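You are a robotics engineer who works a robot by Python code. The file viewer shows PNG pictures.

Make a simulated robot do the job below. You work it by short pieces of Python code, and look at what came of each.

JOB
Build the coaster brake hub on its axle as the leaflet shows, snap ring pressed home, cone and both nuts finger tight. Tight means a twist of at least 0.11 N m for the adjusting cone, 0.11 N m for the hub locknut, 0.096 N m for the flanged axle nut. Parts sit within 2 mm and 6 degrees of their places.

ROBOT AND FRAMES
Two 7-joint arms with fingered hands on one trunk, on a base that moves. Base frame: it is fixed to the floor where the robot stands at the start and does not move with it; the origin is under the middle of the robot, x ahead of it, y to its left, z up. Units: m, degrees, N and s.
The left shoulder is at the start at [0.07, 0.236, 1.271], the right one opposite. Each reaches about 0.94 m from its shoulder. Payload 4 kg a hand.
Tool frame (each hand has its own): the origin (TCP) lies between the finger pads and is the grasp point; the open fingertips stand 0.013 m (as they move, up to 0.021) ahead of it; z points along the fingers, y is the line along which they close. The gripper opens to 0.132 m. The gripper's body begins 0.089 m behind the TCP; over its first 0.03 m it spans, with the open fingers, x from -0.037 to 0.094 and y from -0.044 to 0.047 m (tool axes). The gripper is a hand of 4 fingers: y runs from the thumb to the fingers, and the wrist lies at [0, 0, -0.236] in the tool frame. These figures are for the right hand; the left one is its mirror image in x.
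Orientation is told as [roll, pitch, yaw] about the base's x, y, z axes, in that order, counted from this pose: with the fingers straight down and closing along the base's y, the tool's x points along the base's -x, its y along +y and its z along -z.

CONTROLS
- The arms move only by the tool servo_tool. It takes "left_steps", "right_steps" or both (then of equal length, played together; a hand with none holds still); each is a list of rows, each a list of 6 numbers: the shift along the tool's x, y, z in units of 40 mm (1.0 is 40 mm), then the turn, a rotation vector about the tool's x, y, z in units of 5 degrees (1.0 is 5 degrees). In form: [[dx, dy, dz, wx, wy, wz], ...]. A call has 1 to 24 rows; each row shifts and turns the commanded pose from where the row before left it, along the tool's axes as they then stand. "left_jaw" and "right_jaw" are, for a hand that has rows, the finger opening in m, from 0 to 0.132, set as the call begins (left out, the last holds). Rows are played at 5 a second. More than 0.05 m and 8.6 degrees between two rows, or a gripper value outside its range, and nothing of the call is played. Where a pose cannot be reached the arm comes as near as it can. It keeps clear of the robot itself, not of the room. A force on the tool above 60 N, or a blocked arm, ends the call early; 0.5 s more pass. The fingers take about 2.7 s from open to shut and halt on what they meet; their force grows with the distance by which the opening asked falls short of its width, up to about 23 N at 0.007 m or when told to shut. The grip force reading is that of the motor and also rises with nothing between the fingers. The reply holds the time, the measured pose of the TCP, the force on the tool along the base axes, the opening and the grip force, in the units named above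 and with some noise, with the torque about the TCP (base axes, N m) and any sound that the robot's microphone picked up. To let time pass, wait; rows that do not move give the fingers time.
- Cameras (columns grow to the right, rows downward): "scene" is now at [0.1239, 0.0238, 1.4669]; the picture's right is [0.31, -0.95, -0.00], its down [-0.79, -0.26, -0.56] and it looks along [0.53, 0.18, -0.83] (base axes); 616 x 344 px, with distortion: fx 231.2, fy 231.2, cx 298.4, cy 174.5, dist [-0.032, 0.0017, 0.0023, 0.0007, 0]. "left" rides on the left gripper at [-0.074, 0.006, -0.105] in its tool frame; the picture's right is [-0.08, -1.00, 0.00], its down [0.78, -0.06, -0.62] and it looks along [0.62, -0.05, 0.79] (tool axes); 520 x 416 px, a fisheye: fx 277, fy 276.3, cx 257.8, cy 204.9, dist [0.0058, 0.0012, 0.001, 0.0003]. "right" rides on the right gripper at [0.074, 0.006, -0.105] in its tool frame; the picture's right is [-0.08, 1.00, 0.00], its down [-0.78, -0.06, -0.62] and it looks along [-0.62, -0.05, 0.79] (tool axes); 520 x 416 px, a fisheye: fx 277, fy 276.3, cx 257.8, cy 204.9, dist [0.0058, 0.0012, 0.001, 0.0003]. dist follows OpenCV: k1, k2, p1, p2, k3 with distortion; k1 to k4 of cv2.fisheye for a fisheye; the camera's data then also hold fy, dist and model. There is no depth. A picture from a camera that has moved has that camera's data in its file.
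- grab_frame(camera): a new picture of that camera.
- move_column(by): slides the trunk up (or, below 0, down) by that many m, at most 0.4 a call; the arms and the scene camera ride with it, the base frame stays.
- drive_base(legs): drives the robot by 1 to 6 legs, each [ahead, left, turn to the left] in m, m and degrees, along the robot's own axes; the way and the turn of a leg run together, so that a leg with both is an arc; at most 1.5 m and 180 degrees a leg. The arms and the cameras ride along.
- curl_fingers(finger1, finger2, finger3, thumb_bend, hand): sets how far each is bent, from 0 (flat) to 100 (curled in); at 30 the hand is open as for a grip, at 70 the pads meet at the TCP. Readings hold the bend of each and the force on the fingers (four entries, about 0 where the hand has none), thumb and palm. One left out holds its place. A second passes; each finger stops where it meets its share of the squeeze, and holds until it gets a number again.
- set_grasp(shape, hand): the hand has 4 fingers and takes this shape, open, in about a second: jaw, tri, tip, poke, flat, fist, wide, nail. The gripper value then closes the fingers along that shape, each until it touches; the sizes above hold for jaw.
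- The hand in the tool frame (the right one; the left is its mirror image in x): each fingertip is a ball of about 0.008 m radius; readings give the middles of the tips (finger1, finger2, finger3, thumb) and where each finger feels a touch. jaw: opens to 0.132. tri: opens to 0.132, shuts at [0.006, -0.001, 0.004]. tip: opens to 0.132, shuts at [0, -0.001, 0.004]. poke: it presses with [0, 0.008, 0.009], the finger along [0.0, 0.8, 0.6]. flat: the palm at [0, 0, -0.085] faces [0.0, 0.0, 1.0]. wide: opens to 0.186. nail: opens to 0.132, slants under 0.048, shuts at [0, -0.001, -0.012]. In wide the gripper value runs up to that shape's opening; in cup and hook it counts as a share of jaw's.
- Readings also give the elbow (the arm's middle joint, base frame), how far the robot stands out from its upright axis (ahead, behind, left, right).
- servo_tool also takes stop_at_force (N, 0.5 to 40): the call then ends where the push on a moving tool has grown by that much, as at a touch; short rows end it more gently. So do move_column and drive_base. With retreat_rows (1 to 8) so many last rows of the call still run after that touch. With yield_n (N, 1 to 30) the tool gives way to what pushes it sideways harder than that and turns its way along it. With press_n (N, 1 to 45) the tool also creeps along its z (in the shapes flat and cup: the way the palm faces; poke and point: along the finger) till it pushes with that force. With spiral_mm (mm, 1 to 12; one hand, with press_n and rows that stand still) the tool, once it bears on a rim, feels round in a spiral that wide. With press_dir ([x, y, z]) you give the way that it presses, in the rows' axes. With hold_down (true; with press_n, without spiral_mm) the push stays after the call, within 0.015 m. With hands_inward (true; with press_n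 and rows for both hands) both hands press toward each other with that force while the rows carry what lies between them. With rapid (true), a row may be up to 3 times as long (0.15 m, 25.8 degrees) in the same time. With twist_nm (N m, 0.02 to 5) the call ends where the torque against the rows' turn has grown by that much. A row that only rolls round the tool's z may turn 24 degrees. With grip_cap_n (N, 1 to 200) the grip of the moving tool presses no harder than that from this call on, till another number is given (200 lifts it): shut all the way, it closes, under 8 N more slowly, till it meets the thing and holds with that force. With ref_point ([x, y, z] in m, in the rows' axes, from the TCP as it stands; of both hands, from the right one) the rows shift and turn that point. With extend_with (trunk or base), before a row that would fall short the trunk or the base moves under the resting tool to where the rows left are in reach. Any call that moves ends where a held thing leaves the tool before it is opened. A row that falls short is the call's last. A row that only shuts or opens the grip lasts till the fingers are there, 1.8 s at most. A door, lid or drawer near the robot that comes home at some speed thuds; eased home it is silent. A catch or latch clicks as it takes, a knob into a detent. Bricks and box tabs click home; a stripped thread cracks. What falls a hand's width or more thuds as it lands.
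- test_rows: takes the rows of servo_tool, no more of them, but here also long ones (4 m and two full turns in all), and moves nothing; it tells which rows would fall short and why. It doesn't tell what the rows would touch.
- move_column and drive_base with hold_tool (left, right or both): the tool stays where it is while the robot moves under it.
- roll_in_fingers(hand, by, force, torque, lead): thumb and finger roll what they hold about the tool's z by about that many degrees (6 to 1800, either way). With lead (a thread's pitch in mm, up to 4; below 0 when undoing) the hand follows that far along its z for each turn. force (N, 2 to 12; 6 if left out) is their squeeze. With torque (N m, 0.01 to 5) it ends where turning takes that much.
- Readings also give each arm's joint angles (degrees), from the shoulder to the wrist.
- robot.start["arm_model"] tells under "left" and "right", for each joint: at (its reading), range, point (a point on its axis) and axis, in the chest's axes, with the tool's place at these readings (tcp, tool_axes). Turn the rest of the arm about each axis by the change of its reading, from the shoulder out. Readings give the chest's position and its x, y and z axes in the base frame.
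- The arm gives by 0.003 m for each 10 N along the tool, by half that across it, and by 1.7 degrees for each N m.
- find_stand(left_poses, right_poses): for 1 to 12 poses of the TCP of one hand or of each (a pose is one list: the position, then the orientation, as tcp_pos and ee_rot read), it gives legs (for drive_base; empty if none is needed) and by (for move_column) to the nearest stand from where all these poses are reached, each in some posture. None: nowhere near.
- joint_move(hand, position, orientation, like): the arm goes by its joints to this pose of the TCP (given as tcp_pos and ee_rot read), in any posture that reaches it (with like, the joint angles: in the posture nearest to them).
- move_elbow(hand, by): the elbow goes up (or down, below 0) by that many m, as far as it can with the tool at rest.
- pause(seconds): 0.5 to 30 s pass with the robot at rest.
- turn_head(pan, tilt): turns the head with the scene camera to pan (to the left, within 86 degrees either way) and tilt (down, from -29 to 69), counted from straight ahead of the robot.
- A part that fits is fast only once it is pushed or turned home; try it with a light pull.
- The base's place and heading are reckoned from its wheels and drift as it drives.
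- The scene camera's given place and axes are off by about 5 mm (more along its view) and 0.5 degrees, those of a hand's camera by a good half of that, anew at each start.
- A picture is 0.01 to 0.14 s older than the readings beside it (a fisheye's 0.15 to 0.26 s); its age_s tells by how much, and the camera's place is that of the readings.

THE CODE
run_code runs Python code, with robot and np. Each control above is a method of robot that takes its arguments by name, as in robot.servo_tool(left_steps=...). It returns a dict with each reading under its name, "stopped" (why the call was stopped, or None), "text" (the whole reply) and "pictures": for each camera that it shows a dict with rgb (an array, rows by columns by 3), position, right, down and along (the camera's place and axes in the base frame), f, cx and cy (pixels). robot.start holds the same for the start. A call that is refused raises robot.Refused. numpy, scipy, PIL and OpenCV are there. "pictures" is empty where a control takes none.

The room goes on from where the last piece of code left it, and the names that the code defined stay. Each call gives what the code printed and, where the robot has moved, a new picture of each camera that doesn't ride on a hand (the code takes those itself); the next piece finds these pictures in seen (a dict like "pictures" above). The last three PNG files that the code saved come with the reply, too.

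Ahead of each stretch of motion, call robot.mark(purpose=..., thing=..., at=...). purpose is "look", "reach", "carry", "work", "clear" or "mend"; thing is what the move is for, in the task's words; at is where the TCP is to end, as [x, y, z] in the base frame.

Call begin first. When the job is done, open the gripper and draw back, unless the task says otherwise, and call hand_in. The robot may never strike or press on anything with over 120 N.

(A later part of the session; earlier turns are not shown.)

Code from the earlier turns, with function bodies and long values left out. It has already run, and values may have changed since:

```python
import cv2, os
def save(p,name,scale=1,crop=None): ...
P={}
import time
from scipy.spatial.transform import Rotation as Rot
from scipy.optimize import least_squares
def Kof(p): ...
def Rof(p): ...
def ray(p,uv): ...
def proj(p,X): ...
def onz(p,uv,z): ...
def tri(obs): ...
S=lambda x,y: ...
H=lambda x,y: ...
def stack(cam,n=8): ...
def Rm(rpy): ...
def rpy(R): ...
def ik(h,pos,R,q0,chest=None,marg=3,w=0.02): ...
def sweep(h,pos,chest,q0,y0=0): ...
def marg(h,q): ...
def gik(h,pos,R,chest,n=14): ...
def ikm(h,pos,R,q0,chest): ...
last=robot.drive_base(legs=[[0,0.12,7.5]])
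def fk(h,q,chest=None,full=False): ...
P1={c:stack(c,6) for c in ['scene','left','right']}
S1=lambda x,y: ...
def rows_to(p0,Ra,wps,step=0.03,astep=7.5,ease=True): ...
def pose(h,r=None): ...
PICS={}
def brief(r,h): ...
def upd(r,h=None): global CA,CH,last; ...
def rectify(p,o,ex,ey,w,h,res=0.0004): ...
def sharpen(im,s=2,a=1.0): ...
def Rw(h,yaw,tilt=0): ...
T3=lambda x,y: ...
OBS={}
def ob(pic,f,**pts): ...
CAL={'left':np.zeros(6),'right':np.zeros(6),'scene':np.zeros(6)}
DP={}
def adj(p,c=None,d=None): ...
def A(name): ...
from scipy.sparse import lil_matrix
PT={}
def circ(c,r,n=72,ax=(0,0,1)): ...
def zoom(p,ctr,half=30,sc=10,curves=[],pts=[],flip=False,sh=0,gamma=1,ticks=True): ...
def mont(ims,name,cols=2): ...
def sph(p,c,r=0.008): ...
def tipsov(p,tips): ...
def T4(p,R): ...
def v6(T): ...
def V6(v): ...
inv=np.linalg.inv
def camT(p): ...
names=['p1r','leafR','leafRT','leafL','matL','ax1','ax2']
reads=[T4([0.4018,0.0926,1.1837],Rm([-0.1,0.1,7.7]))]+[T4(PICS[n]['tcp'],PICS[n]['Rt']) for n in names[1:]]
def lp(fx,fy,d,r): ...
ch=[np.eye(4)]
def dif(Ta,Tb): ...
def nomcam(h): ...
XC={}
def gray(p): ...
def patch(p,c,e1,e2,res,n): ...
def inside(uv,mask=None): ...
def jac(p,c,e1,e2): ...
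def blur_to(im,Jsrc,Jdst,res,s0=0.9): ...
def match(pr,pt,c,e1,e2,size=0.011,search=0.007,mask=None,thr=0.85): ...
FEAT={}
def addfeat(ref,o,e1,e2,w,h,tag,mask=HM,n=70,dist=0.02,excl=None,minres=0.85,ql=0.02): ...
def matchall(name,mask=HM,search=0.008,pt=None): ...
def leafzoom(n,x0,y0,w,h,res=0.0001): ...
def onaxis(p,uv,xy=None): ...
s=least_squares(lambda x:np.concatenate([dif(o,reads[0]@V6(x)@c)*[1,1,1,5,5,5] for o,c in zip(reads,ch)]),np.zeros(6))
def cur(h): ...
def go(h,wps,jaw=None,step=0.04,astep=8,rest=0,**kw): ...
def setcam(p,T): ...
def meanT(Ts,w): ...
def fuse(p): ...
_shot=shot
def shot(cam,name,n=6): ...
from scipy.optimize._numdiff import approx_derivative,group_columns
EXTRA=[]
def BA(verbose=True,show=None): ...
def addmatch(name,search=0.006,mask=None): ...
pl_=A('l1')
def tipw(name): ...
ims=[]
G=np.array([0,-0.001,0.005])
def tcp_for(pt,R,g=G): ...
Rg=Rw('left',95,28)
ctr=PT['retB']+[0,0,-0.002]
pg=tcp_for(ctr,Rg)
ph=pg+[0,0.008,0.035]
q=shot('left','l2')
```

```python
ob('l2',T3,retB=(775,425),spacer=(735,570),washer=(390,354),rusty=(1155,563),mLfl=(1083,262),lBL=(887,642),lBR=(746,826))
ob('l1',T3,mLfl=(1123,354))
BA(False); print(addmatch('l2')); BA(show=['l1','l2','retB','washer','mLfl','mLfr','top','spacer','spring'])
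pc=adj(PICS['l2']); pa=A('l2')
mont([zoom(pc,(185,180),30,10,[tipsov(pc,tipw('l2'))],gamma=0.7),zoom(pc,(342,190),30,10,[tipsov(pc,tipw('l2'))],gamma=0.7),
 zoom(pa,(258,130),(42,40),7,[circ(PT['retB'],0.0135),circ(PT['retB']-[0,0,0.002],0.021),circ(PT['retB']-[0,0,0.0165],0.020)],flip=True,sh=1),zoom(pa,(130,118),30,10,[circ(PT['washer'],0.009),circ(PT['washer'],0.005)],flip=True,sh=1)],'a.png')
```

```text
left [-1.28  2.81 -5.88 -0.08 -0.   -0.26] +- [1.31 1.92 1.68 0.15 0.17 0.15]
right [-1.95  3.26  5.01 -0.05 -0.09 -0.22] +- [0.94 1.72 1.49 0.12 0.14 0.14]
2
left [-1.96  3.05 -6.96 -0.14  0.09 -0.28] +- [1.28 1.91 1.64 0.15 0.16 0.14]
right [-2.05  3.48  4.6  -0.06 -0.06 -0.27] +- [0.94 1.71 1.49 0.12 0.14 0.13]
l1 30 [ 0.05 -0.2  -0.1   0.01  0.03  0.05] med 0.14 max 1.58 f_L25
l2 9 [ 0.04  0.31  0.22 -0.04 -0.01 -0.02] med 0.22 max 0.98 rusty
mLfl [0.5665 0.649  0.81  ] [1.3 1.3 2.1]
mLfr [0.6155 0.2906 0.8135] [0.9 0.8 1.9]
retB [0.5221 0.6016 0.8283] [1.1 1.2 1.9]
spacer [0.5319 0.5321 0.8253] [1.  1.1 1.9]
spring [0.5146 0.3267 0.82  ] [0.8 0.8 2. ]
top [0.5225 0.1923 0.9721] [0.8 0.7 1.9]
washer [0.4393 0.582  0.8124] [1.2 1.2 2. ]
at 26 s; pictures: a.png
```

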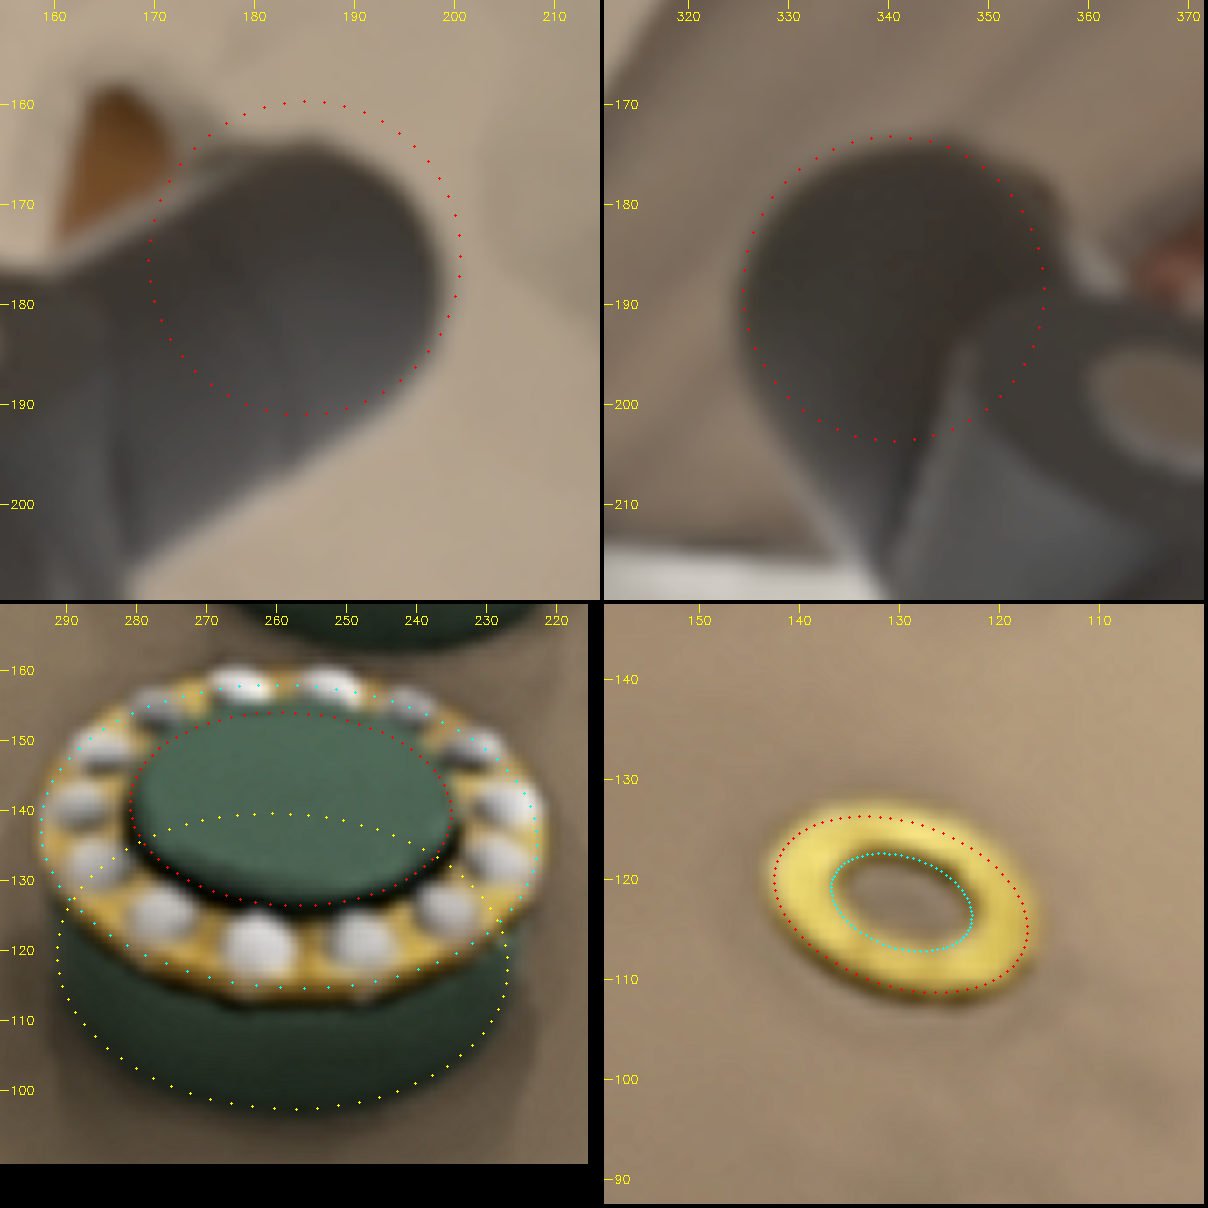

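```python
G=np.array([0,-0.001,0.004])
ctr=PT['retB']+[0,0,-0.0022]; pg=tcp_for(ctr,Rg); print(ctr,pg)
go('left',[(pg+[0,0.001,0.008],Rg,0.02),(pg,Rg)],jaw=0.054,rest=1)
go('left',[],jaw=0.0,rest=4,grip_cap_n=6)
print(last['left_fingertips']); print(last['text'])
q=shot('left','l3'); pa=adj(q)
mont([zoom(pa,(262,182),(75,45),8,[circ(PT['retB'],0.0135),circ(PT['retB']-[0,0,0.002],0.021),tipsov(pa,tipw('l3')[[1,3]])],flip=True,sh=1,gamma=0.8)],'a.png',1)
```

```text
[0.5221 0.6016 0.8261] [0.5206 0.6037 0.8305]
t=27.0 left pos=[0.5207, 0.6045, 0.8288] rot=[0.2, 27.8, 102.9] F=[0.4, 0.6, 0.5] M=[0.0, 0.01, 0.01] open=0.0544 grip=0.0 ff=[0.0, 0.0, 0.0, 0.0, 0.0, 0.1] || left joints allow a turn about the tool's z of: [120.0, -260.0]
   read-cmd [ 0.1  0.8 -1.7  0.2  0.2  0.1]
t=29.1 left pos=[0.5206, 0.6046, 0.8289] rot=[0.2, 27.8, 103.0] F=[0.2, 0.0, -0.3] M=[-0.02, 0.04, -0.01] open=0.0381 grip=5.9 ff=[0.1, 5.5, 0.0, 0.1, 5.5, 0.0] || left joints allow a turn about the tool's z of: [120.0, -260.0]
   read-cmd [-0.   0.9 -1.6  0.2  0.2  0.2]
[[-0.0228, 0.0852, 0.0006], [0.0, 0.0252, 0.0056], [0.023, 0.0853, 0.0009], [-0.0001, -0.0297, 0.0028]]
t: 29.1
left_tcp_pos: [0.5206, 0.6046, 0.8289]
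left_ee_rot: [0.2, 27.8, 103.0]
left_force: [0.2, 0.0, -0.3]
left_mean force: [-0.15, 0.23, 0.0]
left_moment: [-0.02, 0.04, -0.01]
left_opening: 0.0381
left_grasp_force: 5.9
left_shape: tip
left_bend: [19.0, 59.0, 19.0, 58.0]
left_finger forces: [0.1, 5.5, 0.0, 0.1, 5.5, 0.0]
left_fingertips: [[-0.0228, 0.0852, 0.0006], [0.0, 0.0252, 0.0056], [0.023, 0.0853, 0.0009], [-0.0001, -0.0297, 0.0028]]
left_touch: [-, [-0.0004, 0.0203, 0.0046], -, [-0.0009, -0.0221, 0.0038]]
left_joint angles: [88.9, 51.9, -123.4, 61.2, -47.2, 41.1, -65.4]
left_elbow: [0.2299, 0.6494, 1.2474]
right_tcp_pos: [0.5342, 0.0754, 0.9278]
right_ee_rot: [0.1, -24.0, 97.5]
right_force: [0.7, -0.1, 0.3]
right_mean force: [0.26, -0.15, -0.11]
right_moment: [-0.02, 0.03, 0.0]
right_opening: 0.132
right_grasp_force: 0.0
right_shape: jaw
right_bend: [30.0, 30.0, 30.0, 30.0]
right_finger forces: [0.1, 0.1, 0.1, 0.0, 0.0, 0.0]
right_fingertips: [[0.0227, 0.0747, 0.0049], [0.0, 0.0736, 0.005], [-0.023, 0.0741, 0.0053], [0.0002, -0.0749, 0.0037]]
right_joint angles: [106.6, 40.2, -124.0, 104.2, -42.5, 17.3, -23.6]
right_elbow: [0.3956, -0.2683, 1.3329]
left joints allow a turn about the tool's z of: [120.0, -260.0]
trunk travel left (down, up): [-0.75, 0.19]
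robot x, y, heading: [-0.0037, 0.1164, 7.8]
stands out: [0.656, 0.288, 0.58, 0.521]
chest position: [-0.0024, 0.1232, 1.2703]
chest axes: [[0.9911, 0.133, -0.0039], [-0.133, 0.9911, -0.0008], [0.0038, 0.0013, 1.0]]
head pan, tilt: [18.2, 55.6]
at 29 s; pictures: scene, a.png
```

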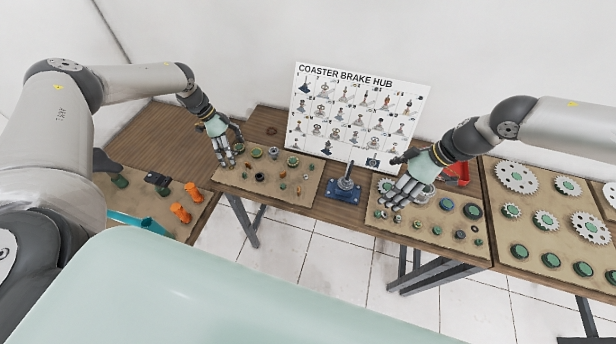

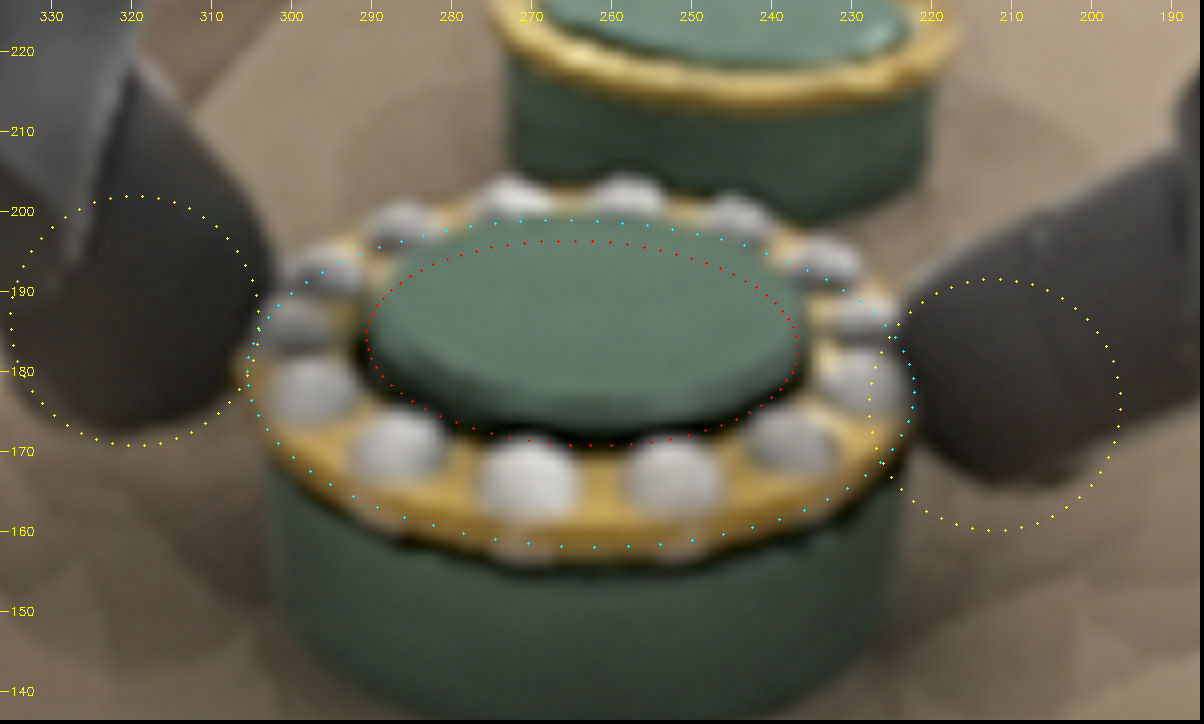

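```python
AX=PT['top'].copy()
Gr=np.array([0,-0.001,0.003])
ph=tcp_for([AX[0],AX[1],AX[2]+0.012],Rg,Gr)
robot.mark(purpose='carry',thing='first large ball retainer',at=list(map(float,tcp_for([AX[0],AX[1],0.865],Rg,Gr))))
go('left',[(pg+[0,0,0.016],Rg,0.008),(pg+[0,-0.01,0.075],Rg,0.03),(ph+[0,0.16,0.01],Rg,0.045),(ph+[0,0.02,0.004],Rg),(ph,Rg)],rest=2)
q=shot('left','l4'); q2=shot('right','r4'); print(last['left_touch'])
mont([cv2.resize(q['rgb'],None,fx=1.5,fy=1.5,interpolation=cv2.INTER_CUBIC)[::-1,::-1],cv2.resize(q2['rgb'],None,fx=1.5,fy=1.5,interpolation=cv2.INTER_CUBIC)[::-1,::-1]],'a.png')
```

```text
t=33.5 left pos=[0.5207, 0.1936, 0.9864] rot=[0.0, 28.1, 102.5] F=[-0.3, 0.4, -0.4] M=[0.01, 0.05, 0.0] open=0.038 grip=5.8 ff=[0.0, 5.3, 0.1, 0.0, 5.0, 0.0] || left joints allow a turn about the tool's z of: [180.0, -190.0]
   read-cmd [-0.6  0.2 -0.3 -0.1 -0.  -0.2]
[None, [-0.0005, 0.0197, 0.0044], None, [-0.0007, -0.0213, 0.0038]]
at 34 s; pictures: scene, a.png
```

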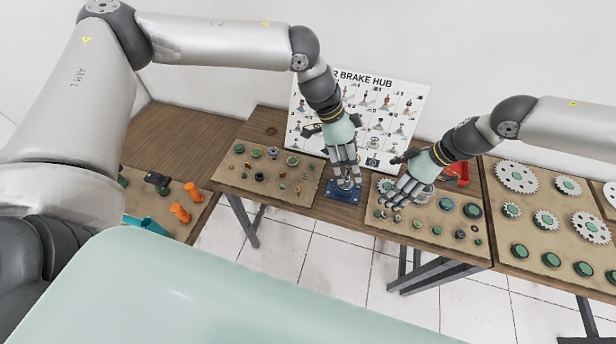

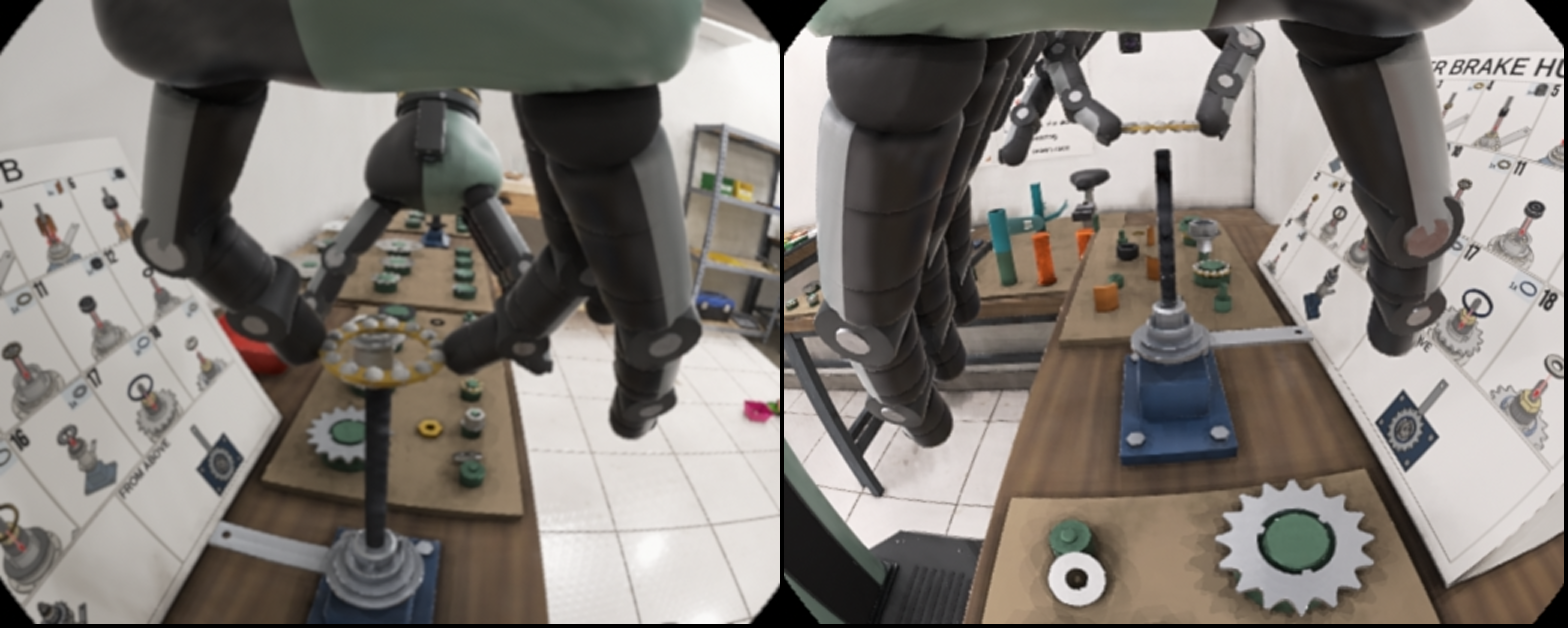

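```python
def localize(name,search=0.006,verbose=True,init=None):
    p=PICS[name]; sc=np.r_[[1e-3]*3,[np.pi/180]*3]
    if init is not None: DP[name]=init.copy()
    for s_ in (search,0.003):
        addmatch(name,s_)
        ks=[k[1] for k in OBS if k[0]==name and k[1] in PT]
        if not ks: print('no features'); DP[name]=np.zeros(6); return A(name)
        X=np.array([PT[k] for k in ks]); uv=np.array([OBS[(name,k)] for k in ks]); sg=np.array([0.2 if k.startswith('f_') else .45 for k in ks])[:,None]
        ps=np.repeat(p['sig'],3)*1.5
        def f(x):
            e=((proj(adj(p,d=x*sc),X)-uv)/sg).ravel(); return np.r_[np.sign(e)*np.sqrt(4*np.log1p(e*e/4)),x/ps]
        s=least_squares(f,DP.get(name,np.zeros(6))/sc); DP[name]=s.x*sc
    e=np.linalg.norm(proj(A(name),X)-uv,axis=1)
    for k,ee in zip(ks,e):
        if ee>1.0 and k.startswith('f_'): del OBS[(name,k)]
    if verbose: print(name,len(ks),s.x.round(2),'+-',np.sqrt(np.diag(inv(s.jac.T@s.jac))).round(2),'med %.2f'%np.median(e))
    return A(name)
def toolT(name): return camT(A(name))@inv(camT(adj(PICS[name])))@PICS[name]['T']
pl_=localize('l4'); pr_=localize('r4',init=DP['ax2b'])
Tt=toolT('l4'); rc=Tt[:3,:3]@Gr+Tt[:3,3]; print('ring by tool',rc,'axle',AX)
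def axle_curves(): return np.concatenate([circ([AX[0],AX[1],z],r,40) for z,r in [(AX[2],0.00475),(AX[2]-0.0907,0.010),(AX[2]-0.1016,0.0135),(AX[2]-0.1156,0.025)]])
mont([zoom(pl_,proj(pl_,rc)+[0,-10],(55,45),7,[circ(rc,0.021),axle_curves()],flip=True,sh=1),zoom(pr_,proj(pr_,rc)+[0,-10],(55,45),7,[circ(rc,0.021),axle_curves()],flip=True,sh=1),
 zoom(pl_,proj(pl_,AX-[0,0,0.1]),(55,45),7,[axle_curves()],flip=True,sh=1),zoom(pr_,proj(pr_,AX-[0,0,0.1]),(55,45),7,[axle_curves()],flip=True,sh=1)],'a.png')
```

```text
l4 28 [-0.18 -3.32  1.38 -0.09 -0.33 -0.36] +- [0.16 0.29 0.28 0.06 0.07 0.07] med 0.13
r4 22 [ 0.28 -0.3   0.29  0.   -0.08  0.07] +- [0.16 0.15 0.26 0.05 0.06 0.05] med 0.05
ring by tool [0.522  0.1891 0.9855] axle [0.5225 0.1923 0.9721]
at 34 s; pictures: a.png
```

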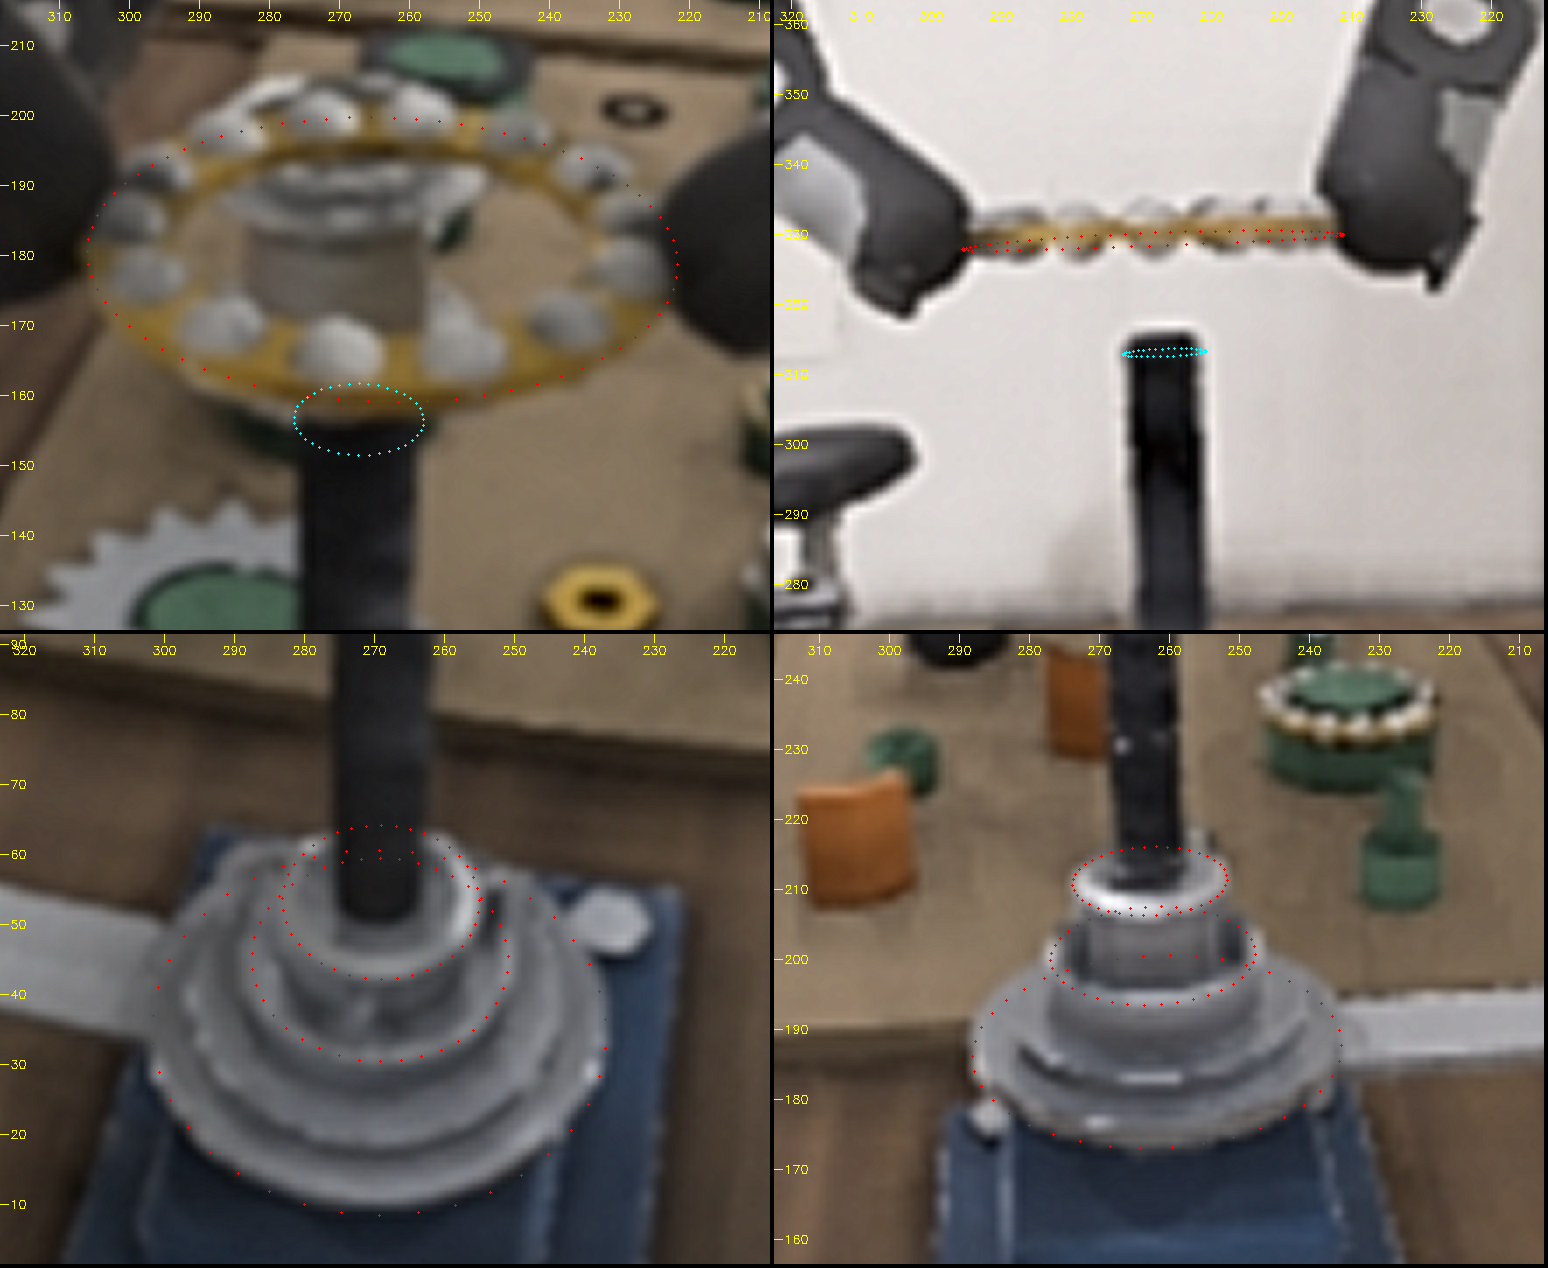

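```python
ob('l4',lambda x,y:(x,y),bLN=(236,50.5)) if False else None
BA(show=['l1','l2','l4','r4','ax2b','p1r','top','washer','retA'])
Tt=toolT('l4'); rc=Tt[:3,:3]@Gr+Tt[:3,3]; AX=PT['top'].copy(); print(rc,AX)
def bias(name): return toolT(name)[:3,3]-PICS[name]['cmd'][:3,3]
print(bias('l4'),bias('l1'),bias('l2'))
```

```text
left [-2.23  3.64 -3.8  -0.07 -0.02 -0.14] +- [0.91 1.75 1.07 0.11 0.12 0.11]
right [-2.15  2.5   6.94 -0.11 -0.04 -0.21] +- [0.79 1.64 1.2  0.1  0.11 0.11]
p1r 59 [ 1.02  1.04 -1.07  0.06  0.19 -0.  ] med 0.11 max 1.26 mRnl
ax2b 26 [ 0.01  0.14  0.28 -0.   -0.03  0.04] med 0.07 max 0.50 top
l1 30 [-0.37 -0.22 -0.31 -0.01  0.1   0.11] med 0.13 max 1.60 f_L25
l2 9 [ 0.4   0.63  0.11 -0.03  0.03  0.08] med 0.23 max 1.13 rusty
l4 28 [-0.12 -0.66  0.41 -0.04 -0.12 -0.16] med 0.09 max 0.21 f_L12
r4 22 [ 0.28 -0.1   0.22  0.05 -0.05  0.03] med 0.03 max 0.48 f_L32
retA [0.5511 0.3926 0.8282] [0.9 0.8 1.9]
top [0.5227 0.1929 0.9704] [0.7 0.6 1.8]
washer [0.4404 0.5807 0.8123] [1.  0.9 1.9]
[0.5221 0.1918 0.9845] [0.5227 0.1929 0.9704]
[-0.0005 -0.0005  0.0004] [-0.0002 -0.0004 -0.0002] [0.0007 0.0003 0.0002]
at 34 s; pictures: none, as the robot has not moved
```

```python
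b=bias('l4')
p1=tcp_for([AX[0],AX[1],0.8785],Rg,Gr)-b
go('left',[(p1+[0,0,0.015],Rg,0.02),(p1,Rg,0.008)],rest=2)
q=shot('left','l5'); q2=shot('right','r5')
pl_=localize('l5'); pr_=localize('r5',init=DP['r4'])
Tt=toolT('l5'); rc=Tt[:3,:3]@Gr+Tt[:3,3]; print('ring by tool',rc,'axle',AX,bias('l5'))
mont([zoom(pl_,proj(pl_,rc)+[0,-10],(55,45),7,[circ(rc,0.021),axle_curves()],flip=True,sh=1),zoom(pr_,proj(pr_,rc)+[0,-5],(38,31),10,[circ(rc,0.021),axle_curves()],flip=True,sh=1),
 cv2.resize(q['rgb'],None,fx=1.5,fy=1.5,interpolation=cv2.INTER_CUBIC)[::-1,::-1],cv2.resize(q2['rgb'],None,fx=1.5,fy=1.5,interpolation=cv2.INTER_CUBIC)[::-1,::-1]],'a.png')
```

```text
t=35.4 left pos=[0.5215, 0.1947, 0.8822] rot=[0.0, 28.1, 102.4] F=[-1.0, 0.2, 0.0] M=[0.02, 0.03, 0.01] open=0.038 grip=6.2 ff=[0.0, 5.2, 0.1, 0.0, 5.2, 0.0] || left joints allow a turn about the tool's z of: [170.0, -200.0]
   read-cmd [-0.4  0.1  1.5 -0.1 -0.  -0.3]
l5 12 [-0.04 -0.93  0.03 -0.06 -0.04 -0.19] +- [0.24 0.33 0.3  0.08 0.08 0.11] med 0.06
r5 22 [ 0.23  0.02  0.17  0.06 -0.07  0.03] +- [0.16 0.15 0.26 0.05 0.06 0.05] med 0.05
ring by tool [0.5229 0.1924 0.8787] axle [0.5227 0.1929 0.9704] [-0.0003 -0.001   0.0006]
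at 35 s; pictures: scene, a.png
```

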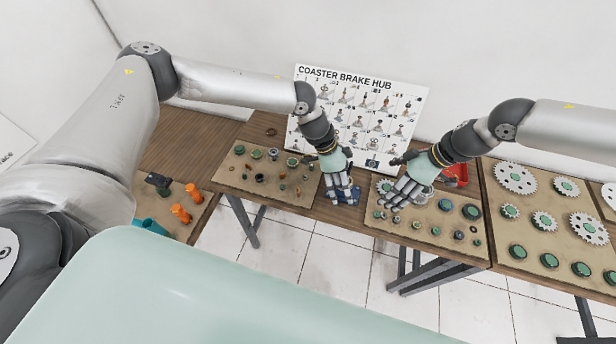

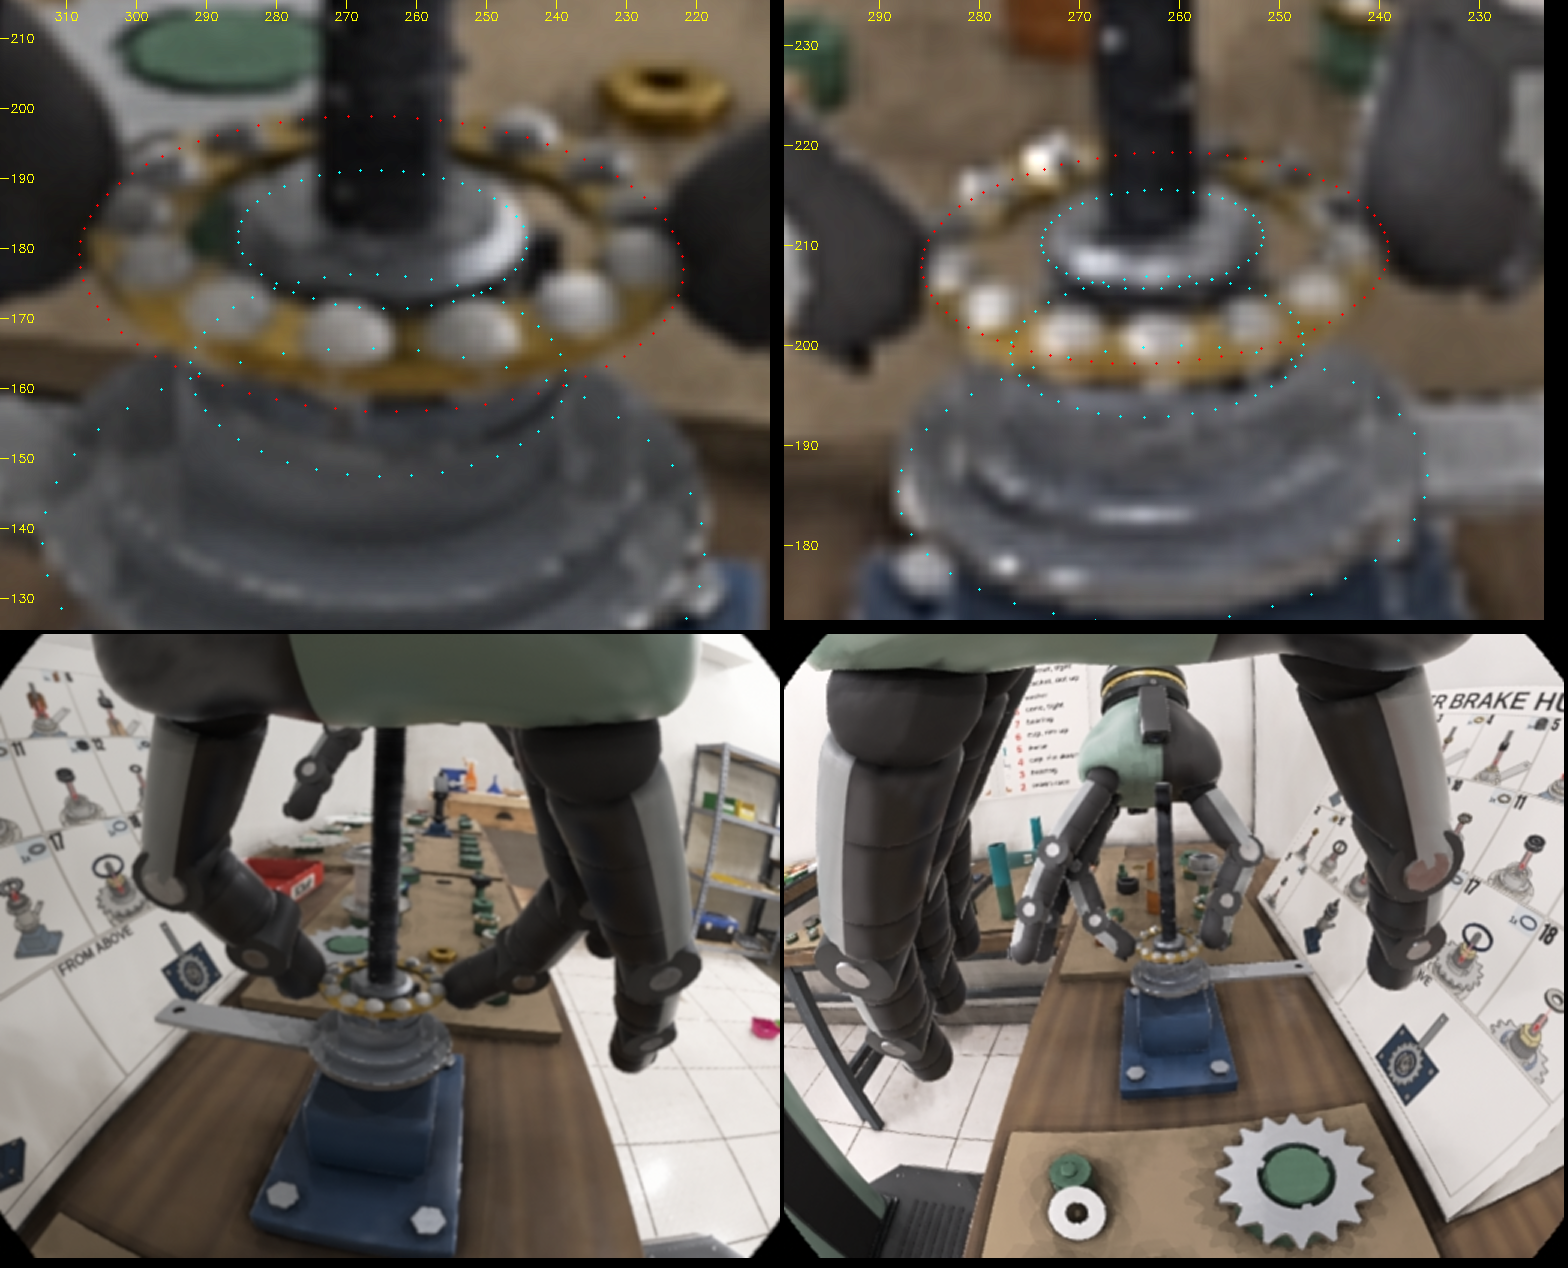

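```python
b=bias('l5')
p1=tcp_for([AX[0]+0.0003,AX[1],0.8635],Rg,Gr)-b
go('left',[(p1,Rg,0.004)],rest=1,stop_at_force=3)
q=shot('left','l6'); q2=shot('right','r6')
pl_=localize('l6'); pr_=localize('r6',init=DP['r5'])
Tt=toolT('l6'); rc=Tt[:3,:3]@Gr+Tt[:3,3]; print('ring by tool',rc,last['left_touch'])
mont([zoom(pl_,proj(pl_,rc)+[0,0],(55,45),7,[],flip=True,sh=1),zoom(pr_,proj(pr_,rc)+[0,0],(38,31),10,[],flip=True,sh=1)],'a.png')
```

```text
t=37.0 left pos=[0.522, 0.194, 0.8681] rot=[0.0, 28.1, 102.4] F=[0.1, -0.1, 0.0] M=[0.01, 0.01, 0.0] open=0.038 grip=6.5 ff=[0.0, 5.7, 0.1, 0.0, 6.0, 0.0] STOPPED: stopped in row 5 (left hand): the force on the tool changed by as much as was asked; the commanded pose now lies on the row's line, as far along as the tool got || left joints allow a turn about the tool's z of: [170.0, -210.0] | stopped in row 5 (left hand): the force on the tool changed by as much as was asked; the commanded pose now lies on the row's line, as far along as the tool got
l6 11 [ 0.55  0.71 -0.23 -0.01 -0.09 -0.01] +- [0.3  0.41 0.34 0.1  0.09 0.14] med 0.08
r6 22 [ 0.31 -0.19  0.16  0.06 -0.06  0.03] +- [0.16 0.15 0.26 0.05 0.06 0.05] med 0.04
ring by tool [0.5234 0.1937 0.8654] [None, [0.0004, 0.0202, 0.0057], None, [-0.0013, -0.0224, 0.004]]
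at 37 s; pictures: scene, a.png
```

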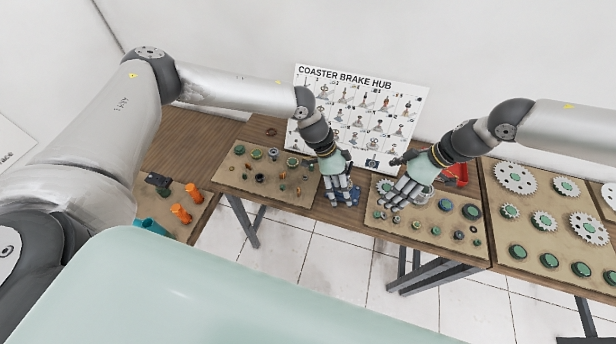

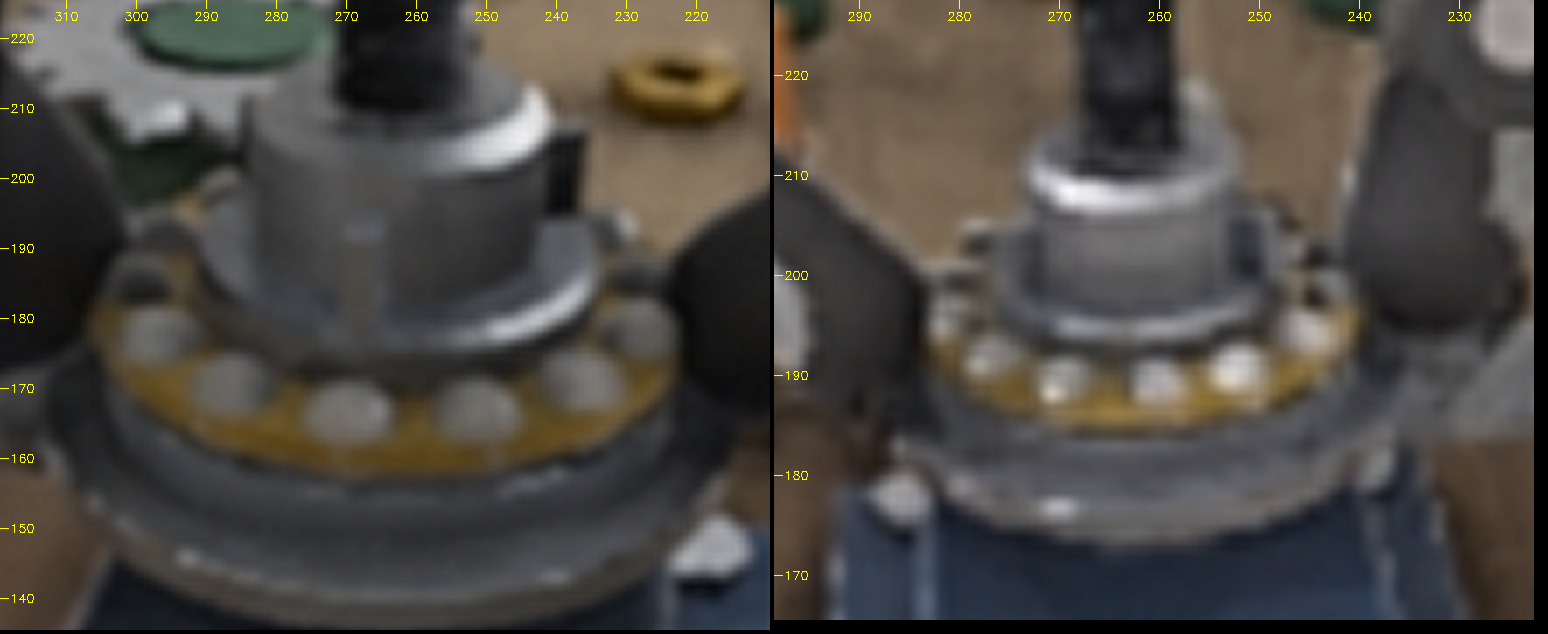

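```python
p0,R_=pose('left')
robot.mark(purpose='clear',thing='first large ball retainer',at=list(map(float,p0+[0,0.03,0.035])))
go('left',[],jaw=0.052,rest=2)
Rv=Rw('left',95,0)
W=PT['washer'].copy()
robot.mark(purpose='reach',thing='brass washer',at=[float(W[0]),float(W[1]),0.812])
go('left',[(p0+[0,0.002,0.022],R_,0.012),(p0+[-0.008,0.06,0.05],R_,0.035),(np.array([0.47,0.40,0.93]),Rw('left',95,14),0.048),(np.array([W[0]+0.003,W[1]-0.02,0.90]),Rv,0.048)])
upd(robot.set_grasp(shape='nail',hand='left'),'left'); print(last['left_fingertips'])
go('left',[(np.array([W[0],W[1],0.84]),Rv,0.012)],jaw=0.03,rest=2); print(last['left_fingertips'])
q=shot('left','l7'); q2=shot('right','r7'); pr_=localize('r7',init=DP['r5'])
mont([cv2.resize(q['rgb'],None,fx=2,fy=2,interpolation=cv2.INTER_CUBIC)[::-1,::-1],zoom(pr_,proj(pr_,rc),(30,30),12,[],flip=True,sh=1)],'a.png')
```

```text
t=38.9 left pos=[0.5218, 0.194, 0.8679] rot=[0.0, 28.1, 102.4] F=[-1.1, 0.0, -0.8] M=[-0.01, -0.01, 0.0] open=0.0517 grip=0.1 ff=[0.0, 0.0, 0.0, 0.0, 0.1, 0.0] || left joints allow a turn about the tool's z of: [170.0, -210.0]
   read-cmd [-0.2  0.  -0.2  0.   0.   0. ]
t=41.8 left pos=[0.4441, 0.5614, 0.9001] rot=[-0.1, 0.5, 103.0] F=[0.1, -0.2, -0.1] M=[-0.03, -0.02, 0.02] open=0.0517 grip=0.1 ff=[0.1, 0.0, 0.0, 0.0, 0.0, 0.0] || left joints allow a turn about the tool's z of: [130.0, -220.0]
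   read-cmd [ 0.7  0.7  0.1 -0.5 -0.2  0.3]
t=42.7 left pos=[0.4438, 0.5609, 0.9003] rot=[0.1, 0.2, 103.0] F=[0.6, -0.3, -0.4] M=[-0.01, 0.03, 0.01] open=0.1318 grip=0.0 ff=[0.0, 0.0, 0.1, 0.0, 0.0, 0.0] 
[[-0.0228, 0.1014, -0.0127], [0.0004, 0.0727, 0.0055], [0.023, 0.1018, -0.0122], [0.0005, -0.0707, 0.0054]]
t=45.5 left pos=[0.439, 0.5811, 0.8381] rot=[0.1, 0.2, 103.1] F=[-0.5, 0.5, 0.2] M=[0.0, 0.04, 0.03] open=0.0329 grip=5.8 ff=[0.0, 0.0, 0.0, 0.0, 0.0, 0.0] || left joints allow a turn about the tool's z of: [130.0, -220.0]
   read-cmd [-1.4  0.4 -1.9 -0.2  0.1  0.4]
[[-0.0225, 0.0995, -0.0094], [0.0004, 0.0223, -0.0106], [0.023, 0.0991, -0.0092], [0.0007, -0.0283, -0.0123]]
r7 23 [ 0.43  0.55  0.31 -0.01 -0.06  0.04] +- [0.16 0.15 0.26 0.05 0.06 0.05] med 0.04
at 46 s; pictures: scene
```

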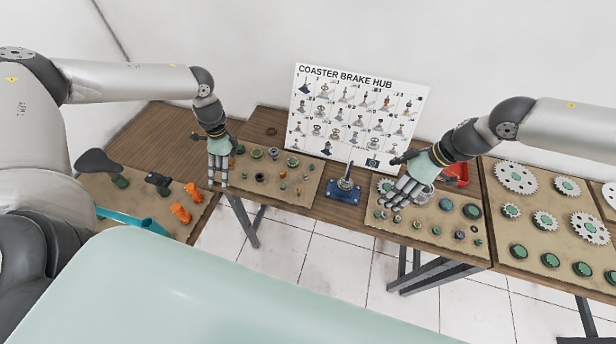

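```python
print(last['text'][:700])
pl_=adj(PICS['l7'])
mont([zoom(pl_,(258,170),(130,90),4,[circ(PT['washer'],0.0097),tipsov(pl_,tipw('l7')[[1,3]])],flip=True,sh=0.5),zoom(pr_,proj(pr_,rc),(30,30),12,[],flip=True,sh=1)],'b.png')
```

```text
t: 45.5
left_tcp_pos: [0.439, 0.5811, 0.8381]
left_ee_rot: [0.1, 0.2, 103.1]
left_force: [-0.5, 0.5, 0.2]
left_mean force: [0.15, -0.01, -0.02]
left_moment: [0.0, 0.04, 0.03]
left_opening: 0.0329
left_grasp_force: 5.8
left_shape: nail
left_bend: [3.0, 67.0, 3.0, 45.0]
left_finger forces: [0.0, 0.0, 0.0, 0.0, 0.0, 0.0]
left_fingertips: [[-0.0225, 0.0995, -0.0094], [0.0004, 0.0223, -0.0106], [0.023, 0.0991, -0.0092], [0.0007, -0.0283, -0.0123]]
left_joint angles: [97.0, 58.1, -122.1, 95.2, -63.4, 1.4, -48.3]
left_elbow: [0.1981, 0.6674, 1.2799]
right_tcp_pos: [0.5343, 0.0738, 0.9266]
right_ee_rot: [0.1, -24.0, 97.5]
right_force: [0.4, 0.4, -0.2]
right_mean force: [0.18, -0.05, 0.16]
right_mome
at 46 s; pictures: none, as the robot has not moved
```

View /workdir/runs/start0/b.png

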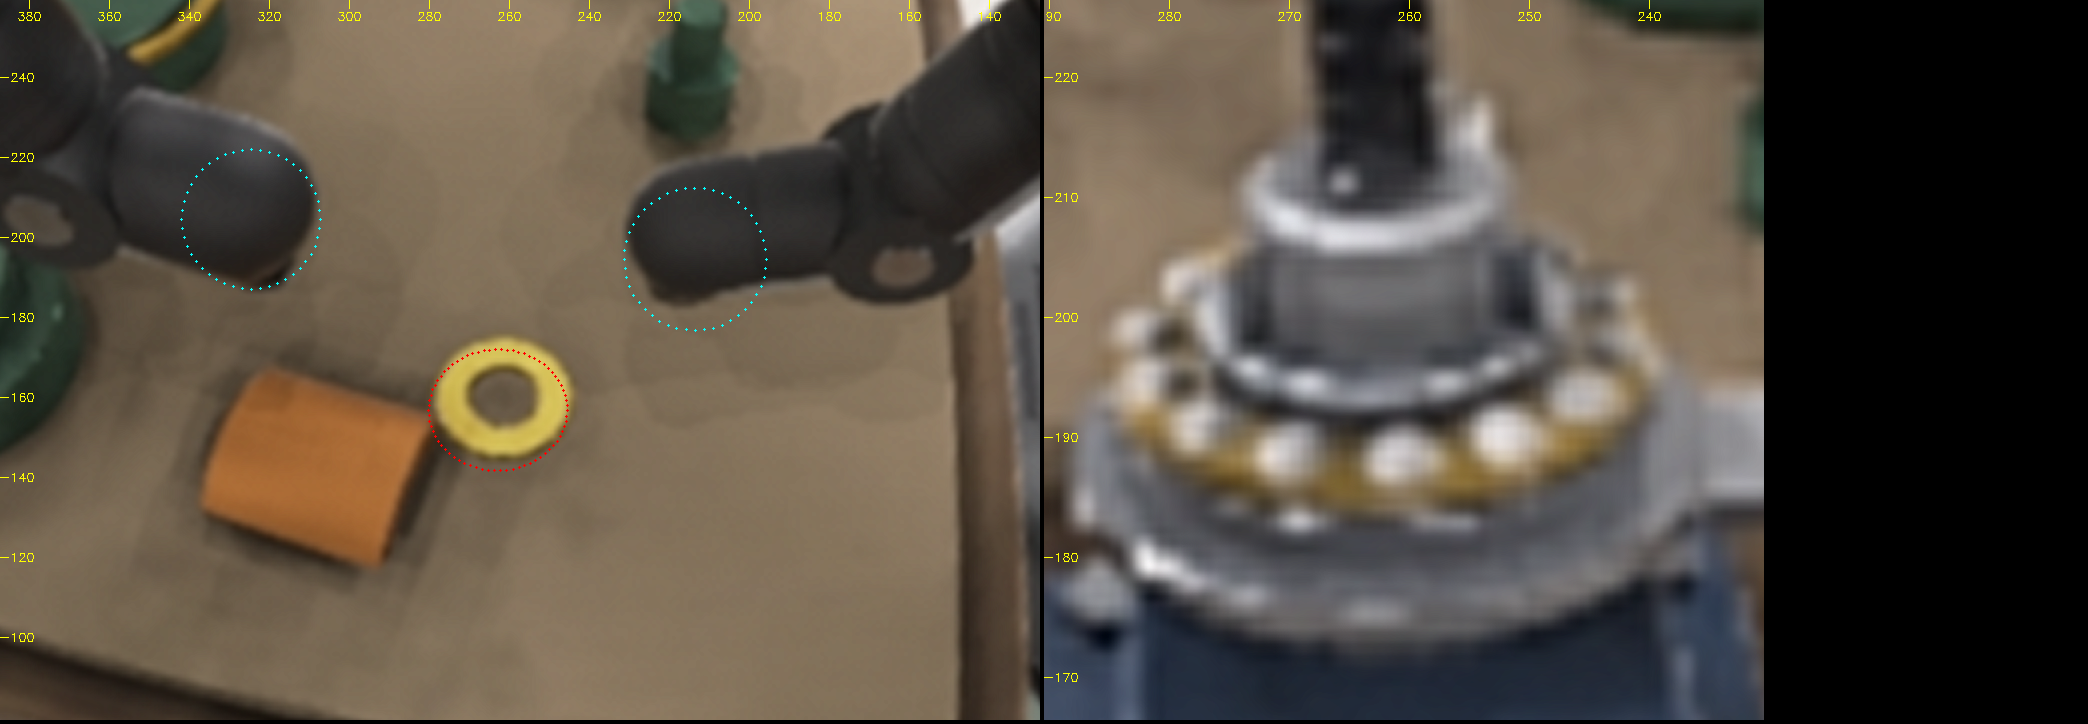

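```python
print(os.getcwd()); print([(f,os.path.getsize(f),round(time.time()-os.path.getmtime(f))) for f in os.listdir('.') if os.path.isfile(f)][:40]); print(mont)
```

```text
/workdir/runs/start0
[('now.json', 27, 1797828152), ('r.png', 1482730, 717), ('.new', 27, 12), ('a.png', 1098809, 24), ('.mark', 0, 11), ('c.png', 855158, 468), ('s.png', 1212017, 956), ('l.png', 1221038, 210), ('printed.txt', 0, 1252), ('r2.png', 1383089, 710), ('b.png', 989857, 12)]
<function mont at 0x7fe4fe9d7740>
at 46 s; pictures: none, as the robot has not moved
```

```python
ims=[zoom(PICS[n],(270,240),(50,35),6,flip=True,sh=.5) for n in ['ax2b','r4','r6','r7']]
mont(ims,'a.png',2)
mont([zoom(PICS[n],(200,190),(150,110),3,flip=True,sh=.5) for n in ['l2','l3']],'b.png',2)
save(PICS['l7']['rgb'][::-1,::-1],'c.png',2.5)
```

```text
at 46 s; pictures: a.png, b.png, c.png
```

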